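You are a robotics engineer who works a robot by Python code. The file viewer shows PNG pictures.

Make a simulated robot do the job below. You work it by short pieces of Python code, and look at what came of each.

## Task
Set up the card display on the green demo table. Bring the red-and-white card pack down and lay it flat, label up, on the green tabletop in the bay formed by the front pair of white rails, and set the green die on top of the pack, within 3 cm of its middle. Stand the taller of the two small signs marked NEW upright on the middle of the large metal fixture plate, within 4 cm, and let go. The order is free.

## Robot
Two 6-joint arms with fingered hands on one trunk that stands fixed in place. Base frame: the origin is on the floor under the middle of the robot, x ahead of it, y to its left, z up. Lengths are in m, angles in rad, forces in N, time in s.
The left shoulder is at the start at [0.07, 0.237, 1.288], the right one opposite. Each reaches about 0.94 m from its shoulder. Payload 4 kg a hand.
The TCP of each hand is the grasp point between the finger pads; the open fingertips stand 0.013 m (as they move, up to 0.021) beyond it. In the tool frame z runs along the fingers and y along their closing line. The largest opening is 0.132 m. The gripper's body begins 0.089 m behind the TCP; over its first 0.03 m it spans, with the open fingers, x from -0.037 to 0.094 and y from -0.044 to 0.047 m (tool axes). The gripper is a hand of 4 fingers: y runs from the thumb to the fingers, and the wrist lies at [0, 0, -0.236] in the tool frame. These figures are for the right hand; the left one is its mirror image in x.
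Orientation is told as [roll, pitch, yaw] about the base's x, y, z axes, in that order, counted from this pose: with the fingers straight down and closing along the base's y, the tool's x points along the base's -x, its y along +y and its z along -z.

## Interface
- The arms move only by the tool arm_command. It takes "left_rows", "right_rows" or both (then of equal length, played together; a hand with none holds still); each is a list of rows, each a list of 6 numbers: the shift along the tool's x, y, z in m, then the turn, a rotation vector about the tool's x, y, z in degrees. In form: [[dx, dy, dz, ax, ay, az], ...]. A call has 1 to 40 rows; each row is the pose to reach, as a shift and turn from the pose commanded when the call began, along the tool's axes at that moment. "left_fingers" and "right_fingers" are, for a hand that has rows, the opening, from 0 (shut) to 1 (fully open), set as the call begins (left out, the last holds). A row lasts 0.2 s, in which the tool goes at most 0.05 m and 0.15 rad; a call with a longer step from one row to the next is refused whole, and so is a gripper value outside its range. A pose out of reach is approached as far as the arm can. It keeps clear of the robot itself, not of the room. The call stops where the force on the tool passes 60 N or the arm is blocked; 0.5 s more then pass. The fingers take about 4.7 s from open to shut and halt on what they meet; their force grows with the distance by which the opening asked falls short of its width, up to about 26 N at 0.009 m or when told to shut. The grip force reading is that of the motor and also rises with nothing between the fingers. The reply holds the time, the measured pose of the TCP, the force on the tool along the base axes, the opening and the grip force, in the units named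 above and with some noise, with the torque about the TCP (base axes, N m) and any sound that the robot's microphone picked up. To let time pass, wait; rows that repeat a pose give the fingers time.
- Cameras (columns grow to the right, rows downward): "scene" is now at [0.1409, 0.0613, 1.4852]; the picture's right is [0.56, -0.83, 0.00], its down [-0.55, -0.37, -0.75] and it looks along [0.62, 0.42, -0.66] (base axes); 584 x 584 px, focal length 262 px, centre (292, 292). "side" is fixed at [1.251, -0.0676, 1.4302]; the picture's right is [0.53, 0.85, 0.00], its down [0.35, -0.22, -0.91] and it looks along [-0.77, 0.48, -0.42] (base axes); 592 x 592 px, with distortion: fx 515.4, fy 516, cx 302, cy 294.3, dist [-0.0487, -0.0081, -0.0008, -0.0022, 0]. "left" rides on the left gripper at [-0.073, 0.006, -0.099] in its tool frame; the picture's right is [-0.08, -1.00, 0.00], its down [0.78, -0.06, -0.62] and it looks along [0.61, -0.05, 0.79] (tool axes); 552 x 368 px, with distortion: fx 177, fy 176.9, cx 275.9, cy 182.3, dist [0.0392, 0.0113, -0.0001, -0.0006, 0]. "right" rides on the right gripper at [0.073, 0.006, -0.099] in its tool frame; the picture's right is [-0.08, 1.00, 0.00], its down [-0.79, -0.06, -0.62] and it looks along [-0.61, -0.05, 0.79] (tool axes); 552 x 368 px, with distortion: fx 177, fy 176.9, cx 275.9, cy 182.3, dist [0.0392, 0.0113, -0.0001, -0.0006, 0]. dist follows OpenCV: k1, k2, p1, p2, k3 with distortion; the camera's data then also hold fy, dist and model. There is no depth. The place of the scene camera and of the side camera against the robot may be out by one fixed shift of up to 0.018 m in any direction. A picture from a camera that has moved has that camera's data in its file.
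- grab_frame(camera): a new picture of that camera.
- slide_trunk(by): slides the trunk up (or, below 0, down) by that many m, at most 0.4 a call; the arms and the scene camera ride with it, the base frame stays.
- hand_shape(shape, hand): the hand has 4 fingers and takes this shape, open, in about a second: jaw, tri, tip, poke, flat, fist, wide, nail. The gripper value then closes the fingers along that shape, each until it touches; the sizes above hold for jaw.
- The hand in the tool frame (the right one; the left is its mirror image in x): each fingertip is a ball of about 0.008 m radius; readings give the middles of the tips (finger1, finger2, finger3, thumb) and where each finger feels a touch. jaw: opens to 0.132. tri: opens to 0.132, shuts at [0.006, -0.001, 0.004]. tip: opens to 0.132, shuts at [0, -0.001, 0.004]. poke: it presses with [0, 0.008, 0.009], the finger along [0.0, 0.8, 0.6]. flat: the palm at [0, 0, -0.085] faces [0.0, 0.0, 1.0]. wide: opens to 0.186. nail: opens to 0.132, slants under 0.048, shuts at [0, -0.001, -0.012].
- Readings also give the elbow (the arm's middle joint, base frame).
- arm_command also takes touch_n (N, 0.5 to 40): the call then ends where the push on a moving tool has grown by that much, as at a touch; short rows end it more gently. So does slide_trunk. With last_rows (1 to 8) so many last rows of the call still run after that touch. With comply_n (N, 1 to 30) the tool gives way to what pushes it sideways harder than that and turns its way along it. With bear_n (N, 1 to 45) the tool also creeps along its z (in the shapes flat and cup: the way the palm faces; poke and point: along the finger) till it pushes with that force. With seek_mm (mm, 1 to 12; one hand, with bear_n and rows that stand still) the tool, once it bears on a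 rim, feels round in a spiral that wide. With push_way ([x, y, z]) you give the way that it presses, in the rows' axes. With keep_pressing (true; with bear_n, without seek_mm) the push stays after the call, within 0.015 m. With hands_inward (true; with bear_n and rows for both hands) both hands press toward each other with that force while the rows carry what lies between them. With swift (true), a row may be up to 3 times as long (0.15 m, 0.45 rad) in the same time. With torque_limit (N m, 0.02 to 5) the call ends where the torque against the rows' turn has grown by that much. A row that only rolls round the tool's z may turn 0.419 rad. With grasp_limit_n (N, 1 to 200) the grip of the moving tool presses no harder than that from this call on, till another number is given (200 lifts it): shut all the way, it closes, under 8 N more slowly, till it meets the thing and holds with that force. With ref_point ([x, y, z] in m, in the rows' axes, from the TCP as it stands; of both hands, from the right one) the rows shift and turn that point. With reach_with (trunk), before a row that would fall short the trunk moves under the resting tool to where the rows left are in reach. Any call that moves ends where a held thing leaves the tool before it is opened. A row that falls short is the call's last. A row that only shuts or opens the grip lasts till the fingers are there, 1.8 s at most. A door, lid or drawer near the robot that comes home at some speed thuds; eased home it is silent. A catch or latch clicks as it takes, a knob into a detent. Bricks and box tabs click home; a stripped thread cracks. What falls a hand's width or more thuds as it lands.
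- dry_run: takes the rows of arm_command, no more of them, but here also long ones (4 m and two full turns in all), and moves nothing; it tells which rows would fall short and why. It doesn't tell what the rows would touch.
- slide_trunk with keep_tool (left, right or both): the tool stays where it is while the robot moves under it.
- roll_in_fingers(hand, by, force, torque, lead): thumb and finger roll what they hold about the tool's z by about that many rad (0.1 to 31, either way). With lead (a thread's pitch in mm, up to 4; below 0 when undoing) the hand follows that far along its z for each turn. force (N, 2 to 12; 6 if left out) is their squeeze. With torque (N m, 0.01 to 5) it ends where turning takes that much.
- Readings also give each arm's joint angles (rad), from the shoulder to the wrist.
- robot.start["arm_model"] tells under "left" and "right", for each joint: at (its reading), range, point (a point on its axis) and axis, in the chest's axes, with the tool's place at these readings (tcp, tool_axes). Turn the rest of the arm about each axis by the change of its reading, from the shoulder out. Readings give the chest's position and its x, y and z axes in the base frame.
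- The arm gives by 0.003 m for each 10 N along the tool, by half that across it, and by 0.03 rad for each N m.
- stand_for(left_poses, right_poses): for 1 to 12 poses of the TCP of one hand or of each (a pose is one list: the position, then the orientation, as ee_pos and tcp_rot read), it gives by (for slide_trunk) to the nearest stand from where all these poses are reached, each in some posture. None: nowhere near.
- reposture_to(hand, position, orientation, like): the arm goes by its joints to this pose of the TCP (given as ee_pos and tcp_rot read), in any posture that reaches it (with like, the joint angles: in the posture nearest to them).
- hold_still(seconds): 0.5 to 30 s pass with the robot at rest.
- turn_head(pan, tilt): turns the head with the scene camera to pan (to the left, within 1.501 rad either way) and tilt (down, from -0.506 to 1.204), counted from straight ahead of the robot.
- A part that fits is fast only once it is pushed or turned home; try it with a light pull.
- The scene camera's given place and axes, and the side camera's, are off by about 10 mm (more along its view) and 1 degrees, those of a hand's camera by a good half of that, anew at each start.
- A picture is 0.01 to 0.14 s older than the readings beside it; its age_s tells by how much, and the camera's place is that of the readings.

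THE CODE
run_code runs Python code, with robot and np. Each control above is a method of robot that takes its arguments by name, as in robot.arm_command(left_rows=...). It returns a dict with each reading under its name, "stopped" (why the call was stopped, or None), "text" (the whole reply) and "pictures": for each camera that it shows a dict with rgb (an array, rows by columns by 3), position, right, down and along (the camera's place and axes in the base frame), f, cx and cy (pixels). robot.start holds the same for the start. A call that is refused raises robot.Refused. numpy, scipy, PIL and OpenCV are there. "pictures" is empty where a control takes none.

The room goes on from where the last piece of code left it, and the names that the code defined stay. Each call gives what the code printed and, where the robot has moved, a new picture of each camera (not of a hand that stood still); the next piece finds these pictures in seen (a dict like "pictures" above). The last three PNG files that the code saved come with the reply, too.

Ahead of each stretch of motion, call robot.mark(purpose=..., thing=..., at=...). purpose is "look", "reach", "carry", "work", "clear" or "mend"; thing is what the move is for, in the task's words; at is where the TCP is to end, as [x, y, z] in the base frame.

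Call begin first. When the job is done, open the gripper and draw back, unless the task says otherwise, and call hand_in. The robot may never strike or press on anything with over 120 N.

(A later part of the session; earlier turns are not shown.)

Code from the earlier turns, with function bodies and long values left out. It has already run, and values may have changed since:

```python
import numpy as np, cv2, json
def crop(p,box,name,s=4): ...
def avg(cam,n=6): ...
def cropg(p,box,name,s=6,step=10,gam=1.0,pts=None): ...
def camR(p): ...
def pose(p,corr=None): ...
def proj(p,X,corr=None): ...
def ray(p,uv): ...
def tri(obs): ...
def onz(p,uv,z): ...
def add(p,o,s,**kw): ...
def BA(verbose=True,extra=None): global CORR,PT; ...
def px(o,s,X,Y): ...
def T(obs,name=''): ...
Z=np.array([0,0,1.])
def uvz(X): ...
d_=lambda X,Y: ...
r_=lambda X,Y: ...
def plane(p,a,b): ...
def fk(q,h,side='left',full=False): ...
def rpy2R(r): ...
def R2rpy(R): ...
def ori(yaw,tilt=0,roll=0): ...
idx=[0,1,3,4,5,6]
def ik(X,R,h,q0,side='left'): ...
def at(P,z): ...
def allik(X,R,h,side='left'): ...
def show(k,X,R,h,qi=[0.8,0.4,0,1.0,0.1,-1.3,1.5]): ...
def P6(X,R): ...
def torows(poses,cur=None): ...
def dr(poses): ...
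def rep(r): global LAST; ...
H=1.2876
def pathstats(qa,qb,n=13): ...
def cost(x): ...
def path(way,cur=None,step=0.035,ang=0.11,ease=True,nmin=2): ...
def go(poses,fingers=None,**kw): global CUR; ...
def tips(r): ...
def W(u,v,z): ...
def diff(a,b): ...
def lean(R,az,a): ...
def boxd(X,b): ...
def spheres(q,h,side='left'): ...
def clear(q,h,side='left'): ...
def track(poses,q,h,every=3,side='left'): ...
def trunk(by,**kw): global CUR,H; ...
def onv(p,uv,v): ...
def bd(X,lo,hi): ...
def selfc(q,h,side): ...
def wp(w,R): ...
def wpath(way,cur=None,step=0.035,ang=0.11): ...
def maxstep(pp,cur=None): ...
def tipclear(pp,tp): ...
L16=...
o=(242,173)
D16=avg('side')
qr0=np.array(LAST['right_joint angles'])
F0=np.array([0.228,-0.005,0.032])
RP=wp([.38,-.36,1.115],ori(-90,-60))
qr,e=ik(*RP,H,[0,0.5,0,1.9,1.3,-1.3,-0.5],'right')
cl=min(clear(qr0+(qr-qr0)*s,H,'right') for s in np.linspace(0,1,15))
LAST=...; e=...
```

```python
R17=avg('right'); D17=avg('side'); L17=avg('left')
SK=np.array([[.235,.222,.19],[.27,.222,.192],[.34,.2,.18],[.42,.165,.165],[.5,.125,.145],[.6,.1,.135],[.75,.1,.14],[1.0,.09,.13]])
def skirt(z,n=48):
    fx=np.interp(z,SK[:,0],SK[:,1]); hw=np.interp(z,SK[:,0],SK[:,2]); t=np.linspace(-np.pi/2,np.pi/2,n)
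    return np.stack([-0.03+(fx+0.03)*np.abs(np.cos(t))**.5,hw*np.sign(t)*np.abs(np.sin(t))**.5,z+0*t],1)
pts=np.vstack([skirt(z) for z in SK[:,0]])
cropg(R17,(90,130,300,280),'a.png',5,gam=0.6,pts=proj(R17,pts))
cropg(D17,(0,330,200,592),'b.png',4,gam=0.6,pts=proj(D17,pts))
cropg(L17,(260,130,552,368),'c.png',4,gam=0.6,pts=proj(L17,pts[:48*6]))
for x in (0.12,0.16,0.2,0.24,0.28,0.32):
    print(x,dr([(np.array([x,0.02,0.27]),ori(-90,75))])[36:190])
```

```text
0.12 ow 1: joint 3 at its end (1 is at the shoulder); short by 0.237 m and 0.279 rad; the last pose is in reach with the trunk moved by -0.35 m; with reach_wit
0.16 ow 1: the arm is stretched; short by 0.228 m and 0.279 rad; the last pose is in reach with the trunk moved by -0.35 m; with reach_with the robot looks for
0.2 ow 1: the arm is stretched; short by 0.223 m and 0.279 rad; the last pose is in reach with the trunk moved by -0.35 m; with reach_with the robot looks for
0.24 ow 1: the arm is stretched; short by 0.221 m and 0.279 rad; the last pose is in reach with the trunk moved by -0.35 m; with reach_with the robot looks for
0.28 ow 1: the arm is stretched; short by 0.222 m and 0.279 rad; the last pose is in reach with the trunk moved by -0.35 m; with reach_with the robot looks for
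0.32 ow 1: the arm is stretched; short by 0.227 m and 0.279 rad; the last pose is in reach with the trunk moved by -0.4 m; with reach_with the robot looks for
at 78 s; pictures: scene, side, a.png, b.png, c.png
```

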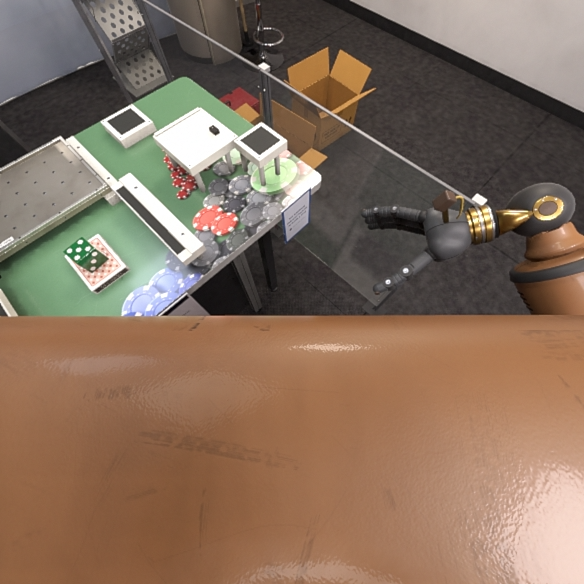

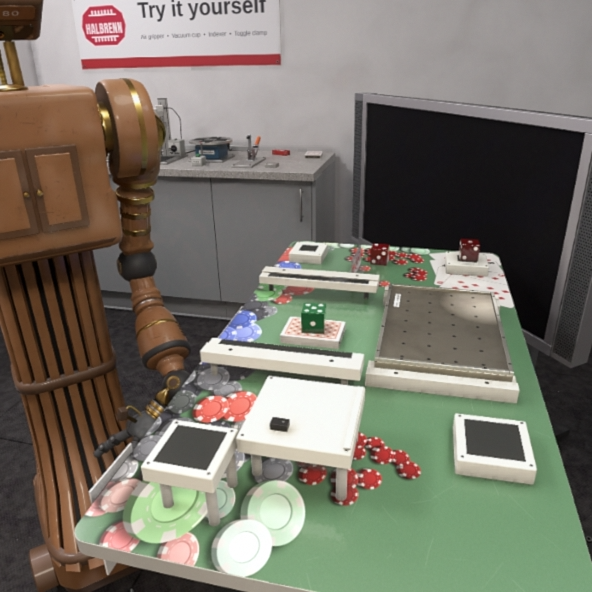

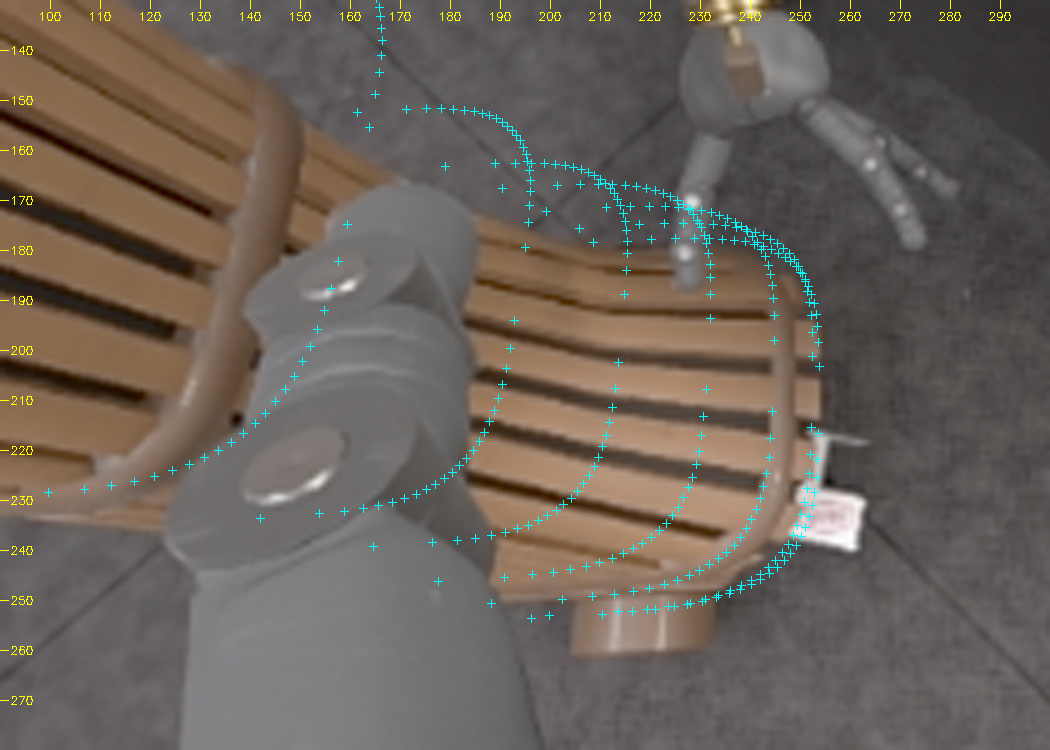

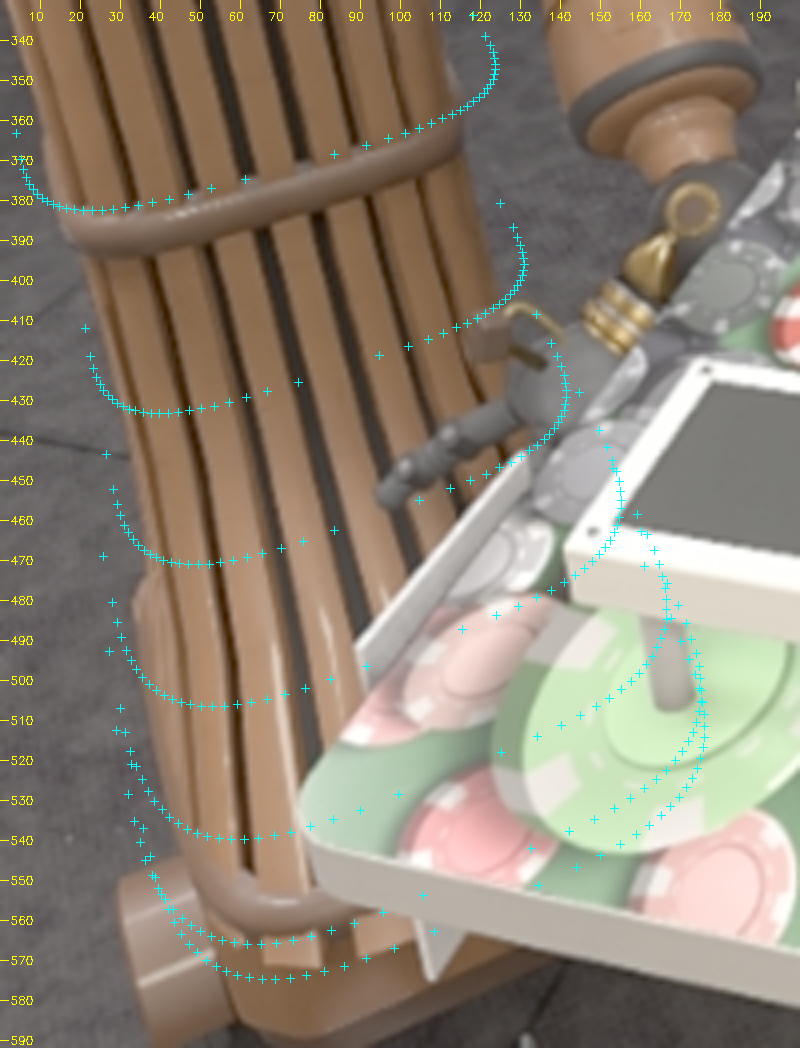

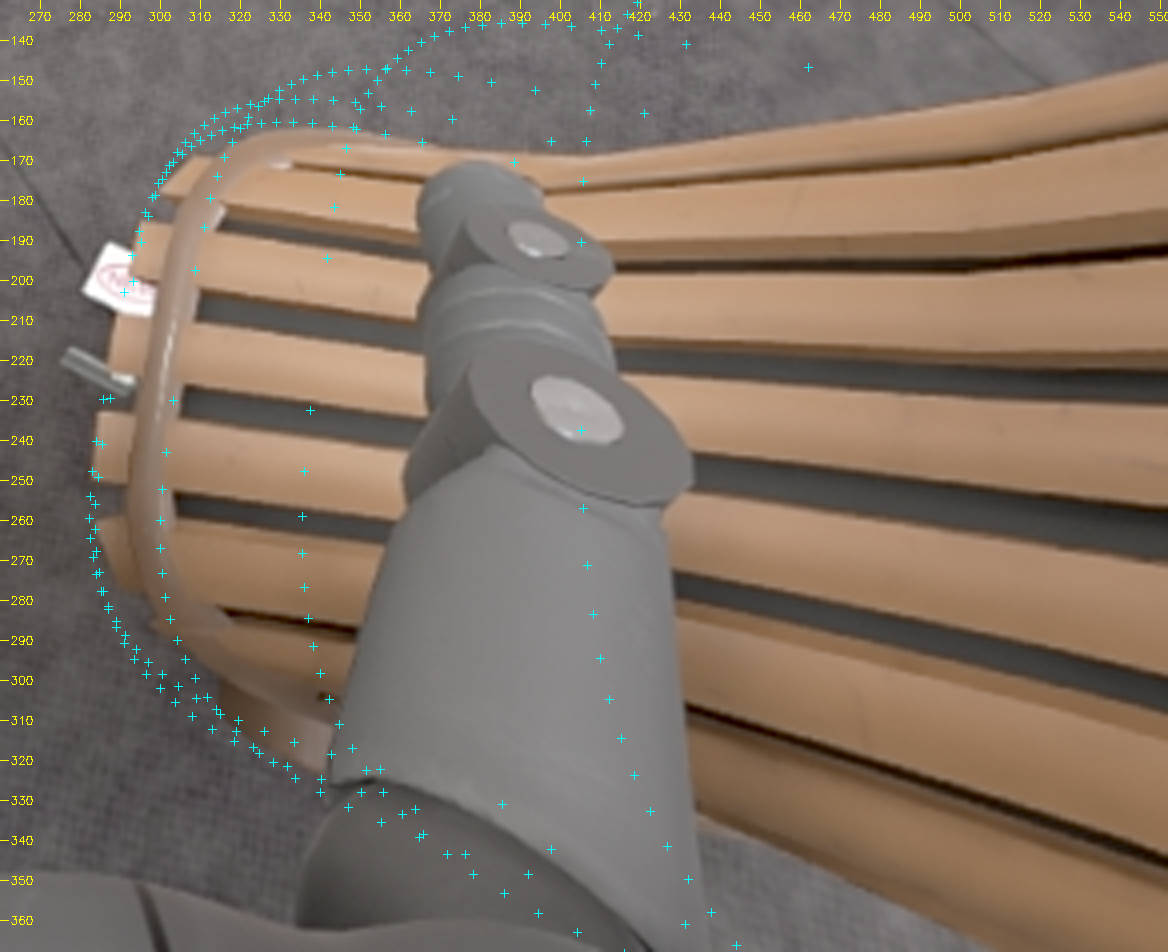

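```python
SK=np.array([[.235,.222,.17],[.27,.225,.175],[.34,.195,.15],[.42,.16,.13],[.5,.12,.118],[.6,.095,.113],[.75,.095,.125],[1.0,.09,.115]])
SKP=np.vstack([skirt(z,80) for z in np.arange(.235,1.0,.015)])
def skc(q,h,side='left',tp=()):
    X0,R=fk(q,h,side)
    sp=spheres(q,h,side)[2:]+[('tip',X0+R@np.array(t),0.012) for t in tp]
    return min((round(float(np.linalg.norm(SKP-X,axis=1).min()-r_),3),n) for n,X,r_ in sp)
HL=0.75; DH=HL-H
PF=(np.array([.285,-.015,.10]),ori(-116,57))
pp=path([(PF[0]-DH*Z,PF[1])],step=0.02,ang=0.07)
qe,w=track(pp,np.array(LAST['left_joint angles']),H,3); t=dr(pp); print(t)
TP=[[0,-.05,.004],[0,-.062,-.03],[0,-.055,-.06]]
cs=[(skc(qe,h,tp=TP),clear(qe,h)) for h in np.linspace(H,HL,28)]
print(min(c[0] for c in cs),min(c[1] for c in cs),cs[-1])
qg_,e=ik(np.array([.216,0,.032]),ori(-136,57),HL,qe); print(qg_.round(2),e,skc(qg_,HL,tp=TP))
```

```text
0 [0.274 0.021 0.583] [-0.34 -0.06  1.31  1.04 -1.11 -0.43] 0.0 el [-0.02  0.22  0.94] wr [0.24 0.21 0.72] 0.059 ('wrist', 'poster')
    3 [0.277 0.011 0.598] [-0.28 -0.07  1.31  0.95 -1.27 -0.45] 0.0 el [0.   0.21 0.94] wr [0.28 0.2  0.73] 0.038 ('wrist', 'poster')
    6 [ 0.28  -0.     0.615] [-0.2  -0.09  1.29  0.86 -1.44 -0.48] 0.0 el [0.03 0.2  0.93] wr [0.32 0.19 0.75] 0.02 ('wrist', 'poster')
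    9 [ 0.284 -0.011  0.632] [-0.11 -0.13  1.25  0.76 -1.6  -0.54] 0.0 el [0.06 0.19 0.93] wr [0.36 0.17 0.76] 0.029 ('wrist', 'poster')
    11 [ 0.285 -0.015  0.638] [-0.08 -0.15  1.23  0.73 -1.65 -0.56] 0.0 el [0.07 0.18 0.93] wr [0.37 0.16 0.77] 0.034 ('fore', 'poster')
n 12 err 0.0 jump 0.06 margin 0.25 (np.float64(0.019), 'wrist', 'poster')
every row is in reach
(-0.004, 'elbow') (np.float64(0.034), 'fore', 'poster') ((-0.004, 'elbow'), (np.float64(0.109), 'shoulder', 'poster'))
[ 0.04 -0.16  0.    0.85  0.51 -1.63 -0.91] 8.941029528402095e-12 (-0.007, 'fore')
at 78 s; pictures: scene, side
```

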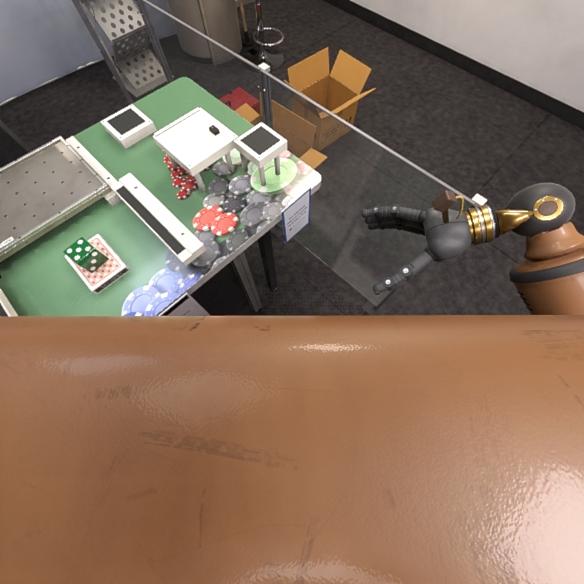

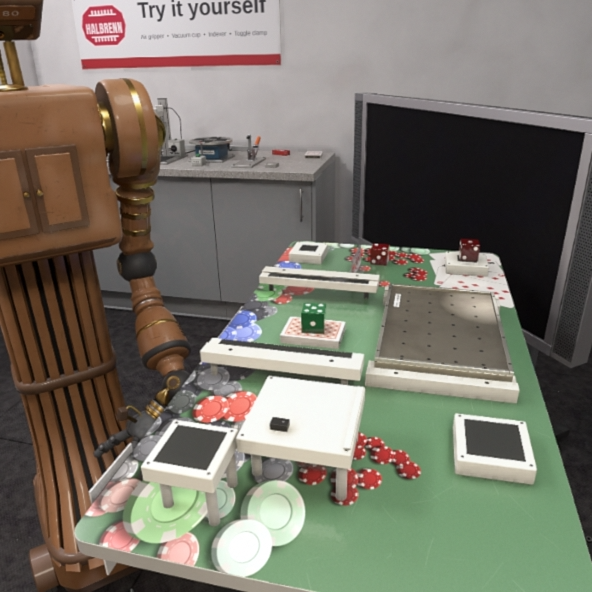

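```python
HL=0.765; DH=HL-H
PF=(np.array([.283,-.008,.105]),ori(-115,57))
pp=wpath([(PF[0]-DH*Z,PF[1])],step=0.02,ang=0.08)
qe,w=track(pp,np.array(LAST['left_joint angles']),H,0); t=dr(pp); print(t)
cs=[(skc(qe,h,tp=TP),clear(qe,h)) for h in np.linspace(H,HL,28)]
print(min(c[0] for c in cs),min(c[1] for c in cs),cs[-1])
if t.startswith('every') and min(c[1] for c in cs)[0]>0.025:
    robot.mark(purpose='mend',thing='the fallen taller NEW sign',at=[0.216,0.0,0.032])
    r=robot.hand_shape(shape='jaw',hand='left')
    r=go(pp,fingers=0.6)
    if not r['stopped']: r=trunk(-0.4)
    L18=avg('left'); R18=avg('right')
```

```text
n 10 err 0.0 jump 0.07 margin 0.27 (np.float64(0.022), 'wrist', 'poster')
every row is in reach
(0.003, 'tip') (np.float64(0.03), 'fore', 'poster') ((0.007, 'elbow'), (np.float64(0.109), 'shoulder', 'poster'))
stopped None | t 81.1
   left_ee_pos [0.2856, -0.0089, 0.6262]
   left_tcp_rot [0.002, -0.993, -2.005]
   left_contact_force [0.4, -0.9, 0.2]
   left_wrist_torque [0.02, -0.01, 0.02]
   left_gripper_width 0.0786
   left_grasp_force 0.1
   left_shape jaw
   left_fingertips [[-0.0228, 0.0469, 0.0047], [0.0005, 0.0471, 0.0052], [0.0233, 0.0481, 0.0049], [-0.0003, -0.0493, 0.0041]]
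   left_joint angles [-0.079, -0.131, 0.0, 1.197, 0.747, -1.613, -0.579]
   left_elbow [0.0731, 0.1918, 0.9306]
   left joints allow a turn about the tool's z of [2.269, -3.491]
   chest position [0.0011, -0.0001, 1.2876]
   aim [ 0.283  -0.008   0.6279] [ 0.    -0.995 -2.007]
stopped None | t 86.4
   left_ee_pos [0.2849, -0.0081, 0.2267]
   left_tcp_rot [0.0, -0.993, -2.005]
   left_contact_force [0.0, -0.3, -0.1]
   left_wrist_torque [-0.01, 0.05, 0.01]
   left_gripper_width 0.0786
   left_grasp_force 0.0
   left_shape jaw
   left_fingertips [[-0.0228, 0.0469, 0.0047], [0.0005, 0.0471, 0.0052], [0.0233, 0.0481, 0.0049], [-0.0003, -0.0493, 0.0041]]
   left_joint angles [-0.079, -0.129, 0.0, 1.203, 0.749, -1.616, -0.576]
   left_elbow [0.0737, 0.1902, 0.5299]
   chest position [0.0011, -0.0007, 0.8877]
at 86 s; pictures: scene, right, left, side
```

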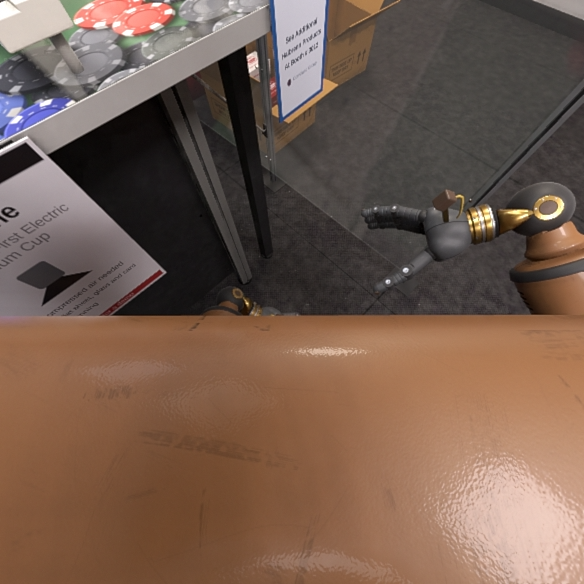

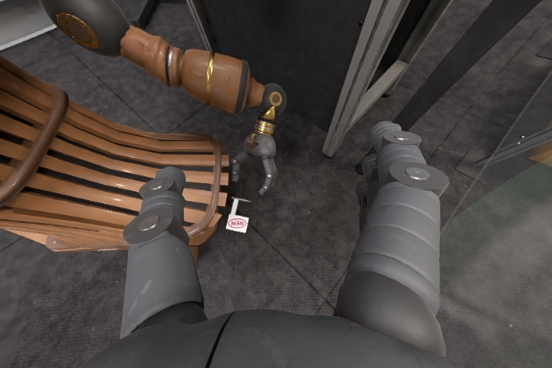

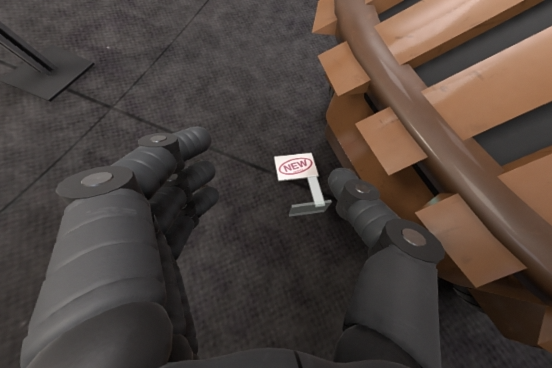

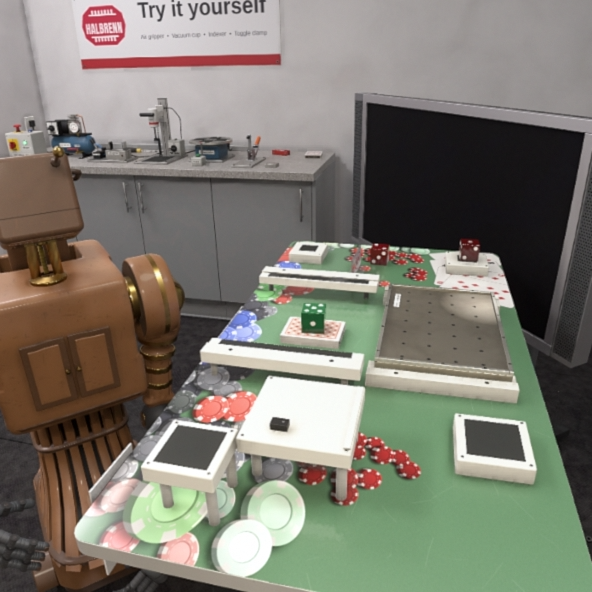

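```python
cropg(L18,(260,135,350,230),'a.png',10,gam=0.7)
cropg(R18,(210,185,270,245),'b.png',14,gam=0.7)
g=np.array([[x,y,z] for x,z in ((0.1,0),(0.15,0.1),(0.125,0.04)) for y in np.arange(-.15,.16,.03)])
cropg(L18,(290,70,520,340),'c.png',4,gam=0.5,pts=proj(L18,g))
```

```text
at 86 s; pictures: a.png, b.png, c.png
```

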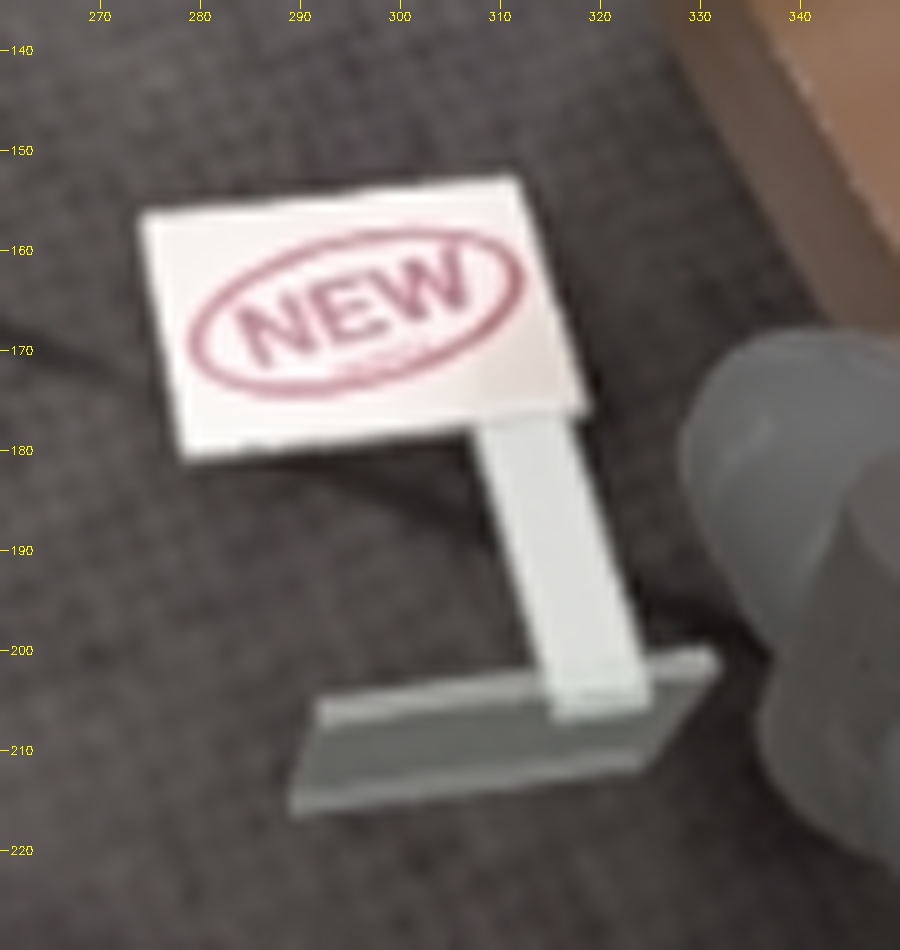

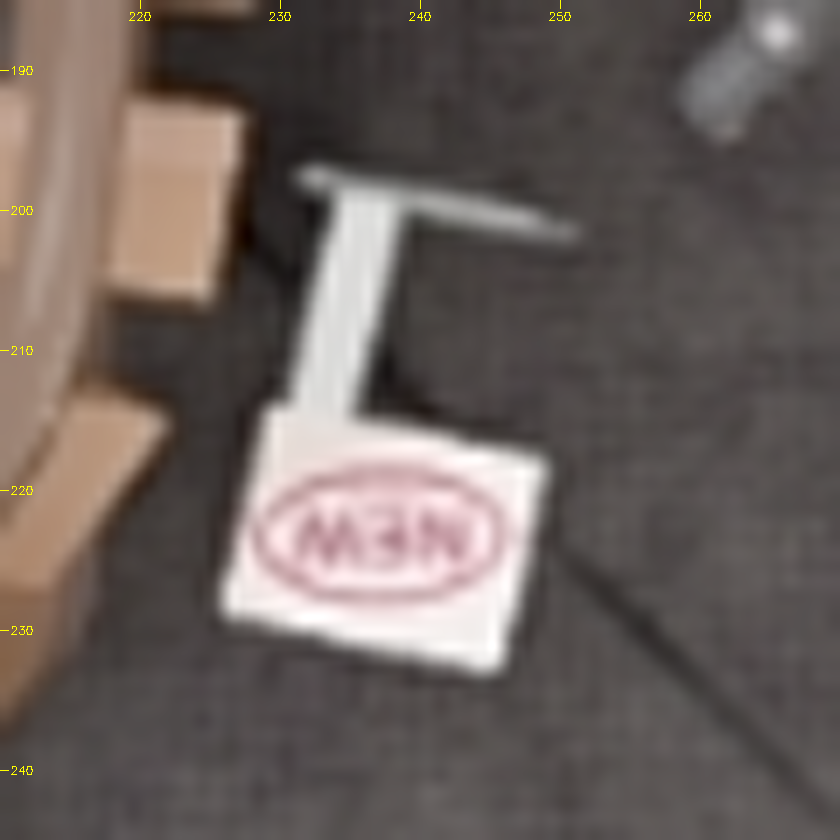

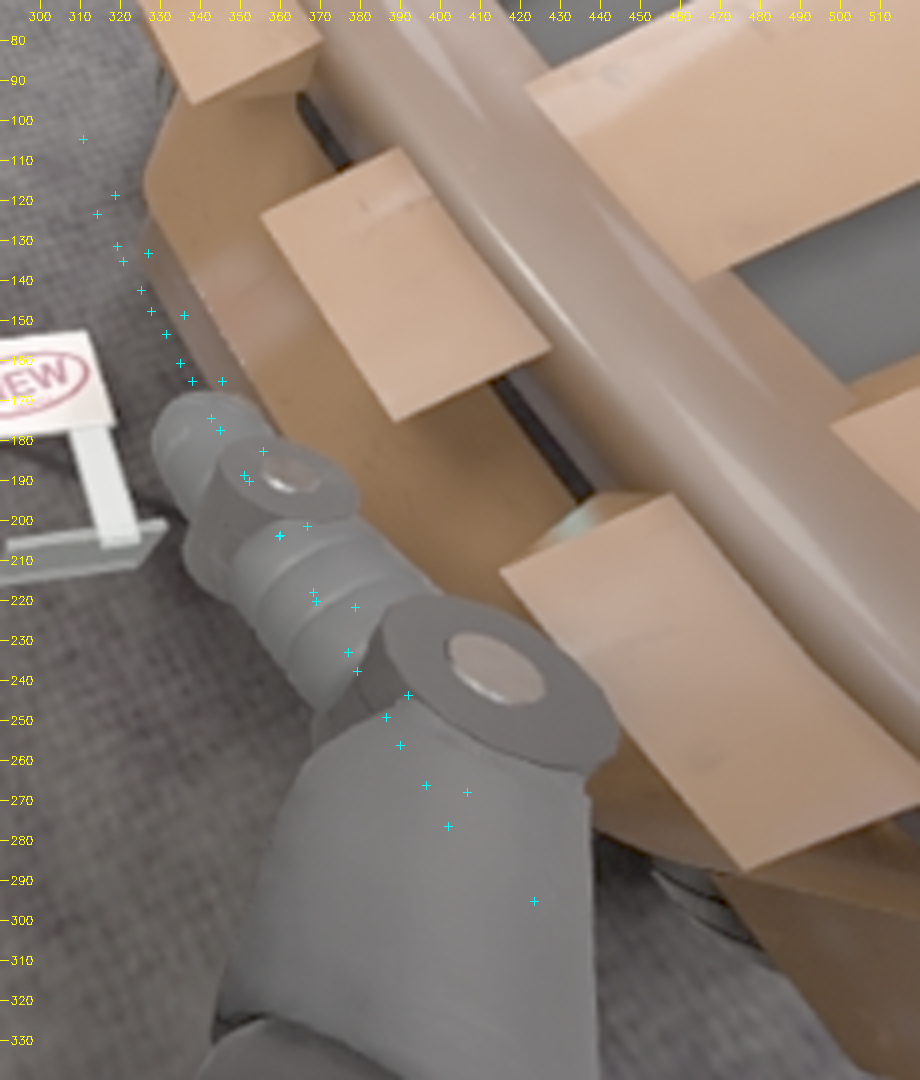

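```python
l_=lambda X,Y:(L18,px((260,135),10,X,Y)); r_=lambda X,Y:(R18,px((210,185),14,X,Y)); o_=lambda X,Y:(L16,px((242,173),10,X,Y))
T([l_(139,213),r_(502,677),o_(455,173)],'topOuter');T([l_(516,176),r_(218,612)],'topInner')
T([l_(183,463),r_(550,460),o_(385,295)],'botOuter');T([l_(588,412),r_(267,402)],'botInner')
T([l_(315,712),r_(545,222)],'footUpOuter');T([l_(716,660),r_(297,175),(D16,(131.5,588))],'footUpInner');T([l_(290,805),r_(582,234)],'footLowOuter')
print(onz(*l_(645,760),0))
r=trunk(HL-H)
L19=avg('left'); R19=avg('right')
cropg(L19,(250,120,400,260),'a.png',7,gam=0.7)
cropg(R19,(190,130,300,240),'b.png',9,gam=0.7,pts=proj(R19,tips(r)))
```

```text
topOuter [ 0.2216 -0.1288 -0.0007] [0.6, 0.5, 0.2]
topInner [ 0.1421 -0.1068  0.0025] [0.3, 0.2]
botOuter [ 0.2376 -0.0708  0.0106] [1.0, 0.2, 0.3]
botInner [ 0.1559 -0.0499  0.0118] [0.0, 0.0]
footUpOuter [ 0.2413 -0.0103  0.0445] [1.0, 0.4]
footUpInner [0.1702 0.008  0.0402] [0.9, 0.3, 0.5]
footLowOuter [ 0.2428 -0.0015 -0.0011] [0.8, 0.4]
[ 1.73321609e-01  1.63646438e-02 -5.55111512e-17]
stopped None | t 88.4
   left_ee_pos [0.285, -0.0078, 0.1034]
   left_tcp_rot [0.0, -0.993, -2.005]
   left_contact_force [0.9, 0.5, -0.5]
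   left_wrist_torque [0.02, 0.01, -0.03]
   left_gripper_width 0.0787
   left_grasp_force 0.1
   left_shape jaw
   left_fingertips [[-0.0228, 0.0469, 0.0047], [0.0005, 0.0471, 0.0052], [0.0233, 0.0481, 0.0049], [-0.0003, -0.0493, 0.0041]]
   left_joint angles [-0.079, -0.131, 0.0, 1.201, 0.747, -1.614, -0.576]
   left_elbow [0.0754, 0.1899, 0.4067]
   chest position [0.0008, -0.001, 0.7649]
at 88 s; pictures: scene, right, left, side, a.png, b.png
```

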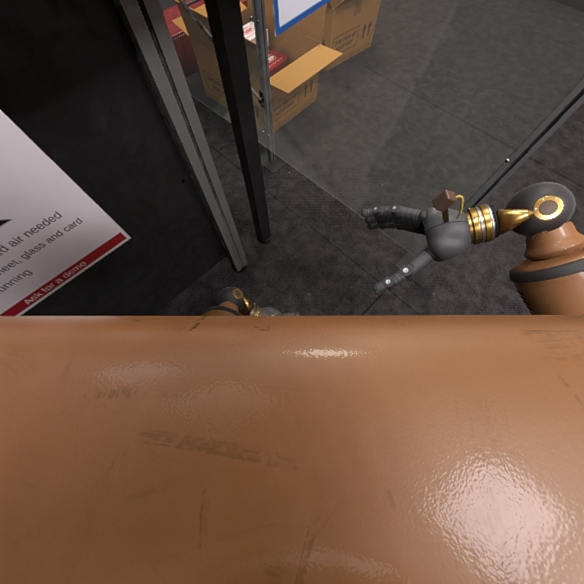

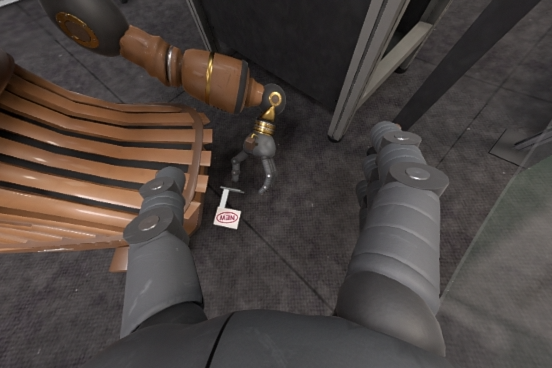

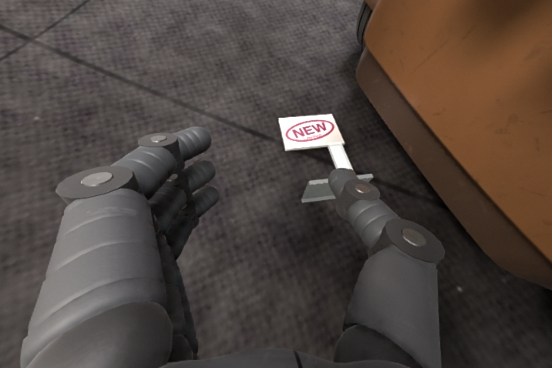

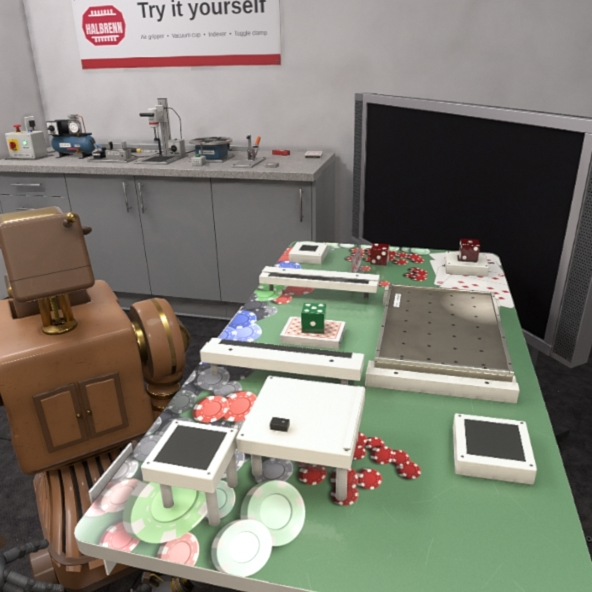

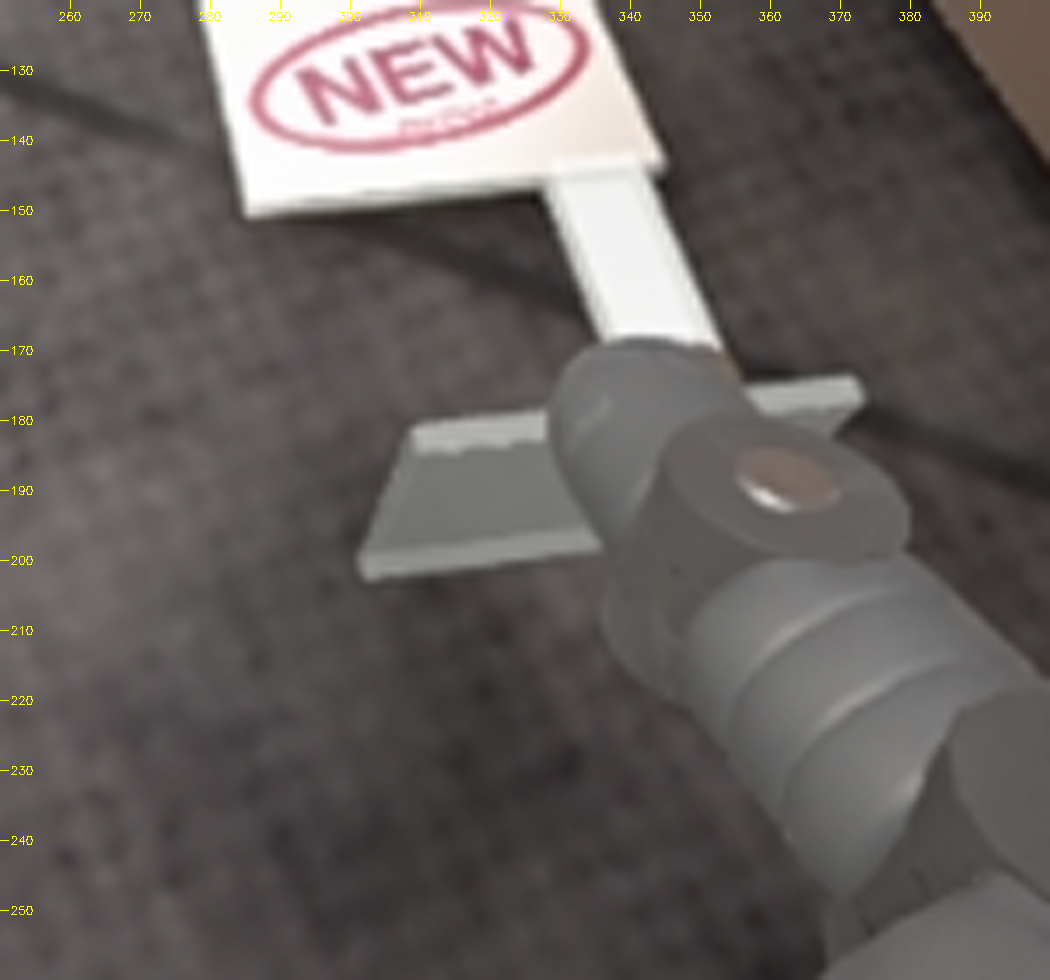

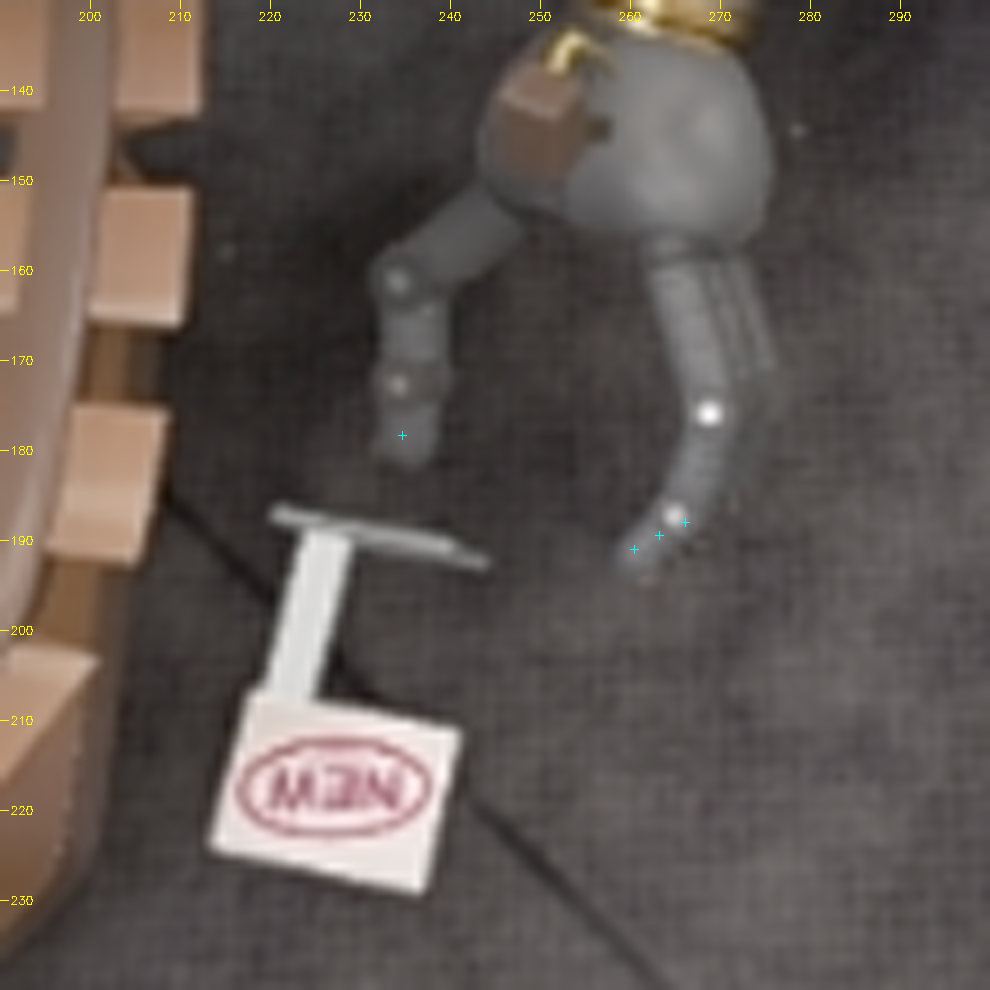

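```python
m_=lambda X,Y:(L19,px((250,120),7,X,Y)); n_=lambda X,Y:(R19,px((190,130),9,X,Y))
fUO=T([l_(315,712),r_(545,222),m_(412,441),n_(455,547)],'footUpOuter');fUI=T([l_(716,660),r_(297,175),m_(860,388),n_(270,513)],'footUpInner');fLO=T([l_(290,805),r_(582,234),m_(361,568),n_(490,563)],'footLowOuter')
T([l_(183,463),r_(550,460),m_(246,215),n_(461,731)],'botOuter');T([l_(588,412),r_(267,402),m_(666,162),n_(249,688)],'botInner')
for q,z in (((410,428),.044),((415,455),.045),((856,375),.044),((866,402),.045),((358,555),0),((364,581),0.001),((600,549),0.001)): print(q,onz(*m_(*q),z).round(4))
print(dr([(np.array([.17,0.02,.27]),ori(-90,75))]))
qn=np.array(LAST['left_joint angles'])
for h in (H,0.80,0.82):
  for yw,a in ((-105,55),(-105,62),(-112,60)):
    o=[]
    for X in ([.205,-.002,.056],[.219,.05,.02],[.214,.03,.1]):
        q,e=ik(np.array(X),ori(yw,a),h,qn); o.append((round(e,3),q[3].round(2),skc(q,h)))
    print(h,yw,a,[(float(a_),float(b_),c_) for a_,b_,c_ in o])
print(dr([(np.array(X),ori(-106,60)) for X in ([.205,-.002,.056],[.219,.05,.02],[.214,.03,.1])]))
```

```text
footUpOuter [ 0.2413 -0.0105  0.0442] [1.1, 0.4, 1.7, 0.6]
footUpInner [0.1719 0.007  0.045 ] [0.4, 0.1, 0.4, 0.5]
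footLowOuter [ 0.243  -0.0018 -0.0018] [1.0, 0.3, 1.1, 0.6]
botOuter [ 0.2369 -0.0708  0.008 ] [0.8, 0.3, 1.0, 0.5]
botInner [ 0.1565 -0.0505  0.0121] [0.5, 0.2, 0.6, 0.5]
(410, 428) [ 0.2388 -0.0126  0.044 ]
(415, 455) [ 0.2403 -0.0083  0.045 ]
(856, 375) [0.1701 0.0048 0.044 ]
(866, 402) [0.1719 0.0093 0.045 ]
(358, 555) [ 0.2415 -0.0042  0.    ]
(364, 581) [0.2429 0.0007 0.001 ]
(600, 549) [0.1999 0.0113 0.001 ]
left hand would fall short: row 1 (row 1: the arm would meet the robot's body; short by 0.053 m and 0.14 rad; another posture of the arm reaches the last pose; with reach_with the robot looks for a place from which the rows are in reach)
0.7649 -105 55 [(0.0, 1.25, (-0.027, 'fore')), (0.0, 1.02, (0.022, 'fore')), (0.0, 1.45, (-0.011, 'cam'))]
0.7649 -105 62 [(0.0, 1.11, (-0.014, 'fore')), (0.0, 0.83, (0.04, 'fore')), (0.0, 1.33, (-0.003, 'cam'))]
0.7649 -112 60 [(0.0, 1.1, (-0.017, 'fore')), (0.0, 0.82, (0.036, 'fore')), (0.0, 1.33, (-0.001, 'cam'))]
0.8 -105 55 [(0.0, 1.04, (-0.02, 'fore')), (0.0, 0.74, (0.027, 'fore')), (0.0, 1.29, (-0.011, 'cam'))]
0.8 -105 62 [(0.0, 0.86, (-0.007, 'fore')), (0.0, 0.36, (0.049, 'fore')), (0.0, 1.15, (-0.003, 'cam'))]
0.8 -112 60 [(0.0, 0.86, (-0.007, 'fore')), (0.0, 0.37, (0.05, 'fore')), (0.0, 1.14, (-0.001, 'cam'))]
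0.82 -105 55 [(0.0, 0.9, (-0.014, 'fore')), (0.0, 0.49, (0.034, 'fore')), (0.0, 1.18, (-0.011, 'cam'))]
0.82 -105 62 [(0.0, 0.67, (0.0, 'fore')), (0.013, 0.18, (0.052, 'fore')), (0.0, 1.02, (-0.003, 'cam'))]
0.82 -112 60 [(0.0, 0.67, (0.001, 'fore')), (0.013, 0.18, (0.054, 'fore')), (0.0, 1.02, (-0.001, 'cam'))]
left hand would fall short: row 1, 2, 3 (row 1: the arm would meet the robot's body; short by 0.029 m and 0.052 rad; the last pose is in reach with the trunk moved by 0.05 m; with reach_with the robot looks for a place from which the rows are in reach)
at 88 s; pictures: scene, side
```

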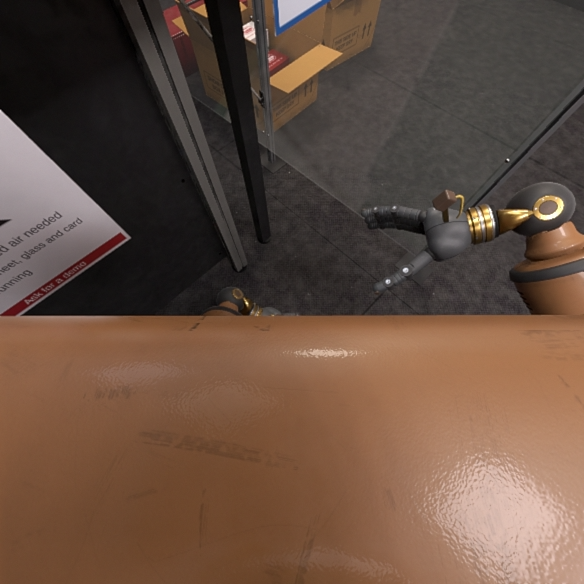

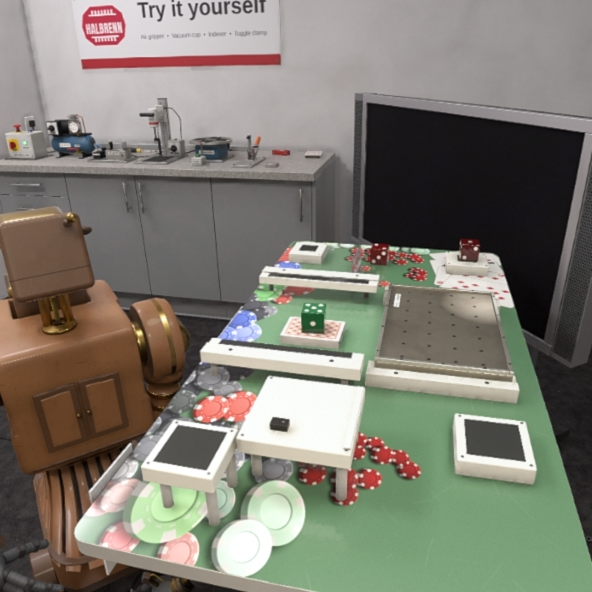

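```python
import re,time
def st(poses):
    t=dr(poses)
    if t.startswith('every'): return 'OK'
    m=re.search(r'\(row \d+: (.*?); short by ([\d.]+)',t); tr=re.search(r'trunk moved by (\S+)',t)
    why=m.group(1) if m else t
    why='body' if 'body' in why else 'far' if 'stretched' in why else why[:14]
    return f"{why}:{m.group(2) if m else ''}"+(f"/T{tr.group(1)}" if tr else '/P' if 'another posture' in t else '')
t0=time.time()
for a in (50,58,66):
  for yw in (-95,-105,-115,-125,-135):
    print(a,yw,[st([(np.array(X),ori(yw,a))]) for X in ([.207,-.002,.056],[.219,.05,.02],[.214,.03,.1],[.216,0,.032])])
print(time.time()-t0)
for z in (0.03,0.1,0.2): print(z,[(x,st([(np.array([x,-0.0,z]),ori(-130,62))])) for x in (0.22,0.2,0.18,0.16,0.14)])
```

```text
50 -95 ['body:0.048', 'body:0.057', 'body:0.032/T0.1', 'body:0.048/T0.1']
50 -105 ['body:0.036/T0.1', 'body:0.034', 'body:0.012/T0.05', 'body:0.031']
50 -115 ['body:0.014/T0.05', 'OK', 'OK', 'OK']
50 -125 ['body:0.021/T0.05', 'OK', 'OK', 'OK']
50 -135 ['body:0.044', 'OK', 'body:0.006/T0.05', 'body:0.033/T0.05']
58 -95 ['body:0.045/T0.1', 'body:0.053', 'body:0.039/T0.1', 'body:0.046']
58 -105 ['body:0.031', 'body:0.033/T0.05', 'body:0.026/T0.05', 'body:0.026/T0.05']
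58 -115 ['OK', 'OK', 'OK', 'OK']
58 -125 ['OK', 'OK', 'OK', 'OK']
58 -135 ['OK', 'OK', 'OK', 'OK']
66 -95 ['body:0.044', 'body:0.055', 'body:0.037/T0.1', 'body:0.044']
66 -105 ['body:0.027/T0.05', 'body:0.026', 'body:0.022/T0.1', 'body:0.026']
66 -115 ['OK', 'OK', 'OK', 'OK']
66 -125 ['OK', 'far:0.003', 'OK', 'OK']
66 -135 ['OK', 'far:0.017/T-0.05', 'OK', 'far:0.007/T-0.05']
10.53864049911499
0.03 [(0.22, 'OK'), (0.2, 'OK'), (0.18, 'OK'), (0.16, 'body:0.03'), (0.14, 'body:0.052')]
0.1 [(0.22, 'OK'), (0.2, 'OK'), (0.18, 'body:0.004'), (0.16, 'body:0.025'), (0.14, 'body:0.046')]
0.2 [(0.22, 'body:0.043/T0.1'), (0.2, 'body:0.054/T0.1'), (0.18, 'body:0.067'), (0.16, 'body:0.079'), (0.14, 'body:0.094')]
at 88 s; pictures: scene, side
```

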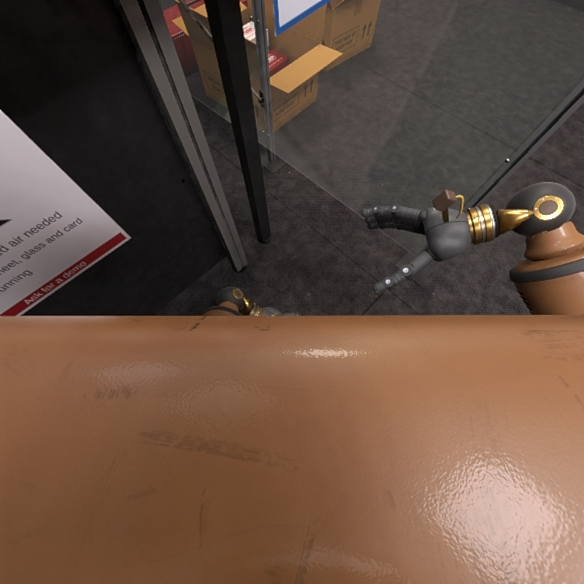

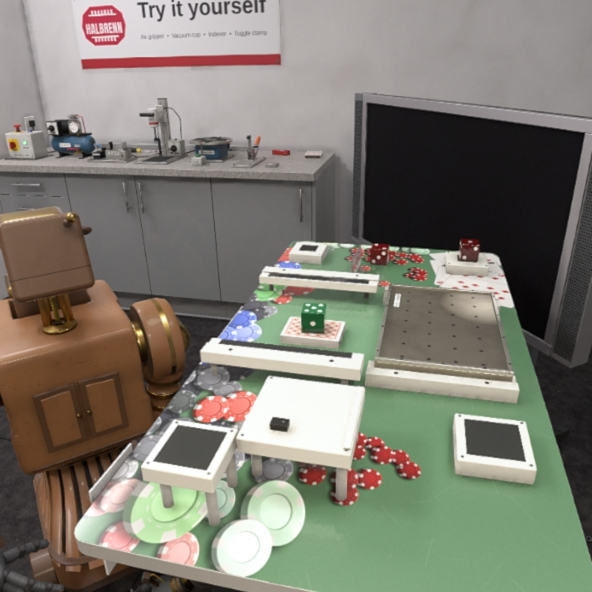

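```python
Bv=np.array([0.243,0.970,0]);Bv/=np.linalg.norm(Bv); E1=np.array([Bv[1],-Bv[0],0])
K0=np.array([(0.2388+0.1701)/2,(-0.0126+0.0048)/2,0.045])+0.0005*Bv
Rt=ori(-115,59); TH=np.array([0,-0.0085,0.0035]); RT=0.0096
g=np.radians(22); nrm=-np.sin(g)*Bv+np.cos(g)*Z
def tcp_for(C): return C-Rt@TH
T0=tcp_for(K0+RT*nrm); print(T0)
pp=path([(T0+0.03*Z+0.02*E1,Rt),(T0+0.012*Z,Rt)],step=0.007)
arc=[(T0+0.013*Bv-0.0445*Z+0.0462*(np.sin(p)*Bv+np.cos(p)*Z),Rt) for p in np.radians(np.arange(-16,76,10))]
t=st(pp+arc); print(t,len(pp))
if t=='OK':
    robot.mark(purpose='mend',thing='the fallen taller NEW sign',at=[float(v) for v in T0])
    r=robot.hand_shape(shape='tip',hand='left')
    r=go(pp,fingers=0.0)
    L20=avg('left'); R20=avg('right')
    cropg(L20,(190,60,390,260),'a.png',5,gam=0.7,pts=proj(L20,np.vstack([K0,K0+.036*E1,K0-.036*E1,tips(r)])))
    print(tips(r))
```

```text
[ 0.21266911 -0.00777667  0.0557036 ]
OK 14
stopped None | t 92.6
   left_ee_pos [0.2145, -0.0099, 0.0665]
   left_tcp_rot [0.001, -1.029, -2.005]
   left_contact_force [-0.4, -0.5, -0.4]
   left_wrist_torque [0.01, 0.03, -0.02]
   left_gripper_width 0.0539
   left_grasp_force 0.0
   left_shape tip
   left_fingertips [[-0.0226, 0.102, -0.0102], [-0.0005, 0.0306, 0.0055], [0.0226, 0.1019, -0.0119], [-0.0005, -0.042, 0.0039]]
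   left_joint angles [-0.175, -0.117, 0.0, 1.127, 0.785, -1.527, -0.703]
   left_elbow [0.0398, 0.1928, 0.4079]
   left joints allow a turn about the tool's z of [1.92, -2.443]
   chest position [0.0007, -0.0011, 0.7649]
   aim [ 0.2127 -0.0078  0.0677] [ 0.    -1.03  -2.007]
[[ 0.30583607 -0.05537117  0.0911758 ]
 [ 0.24018561 -0.02726052  0.06410796]
 [ 0.31616214 -0.03286145  0.05332577]
 [ 0.17487161  0.00446931  0.0648956 ]]
at 94 s; pictures: scene, left, side, a.png
```

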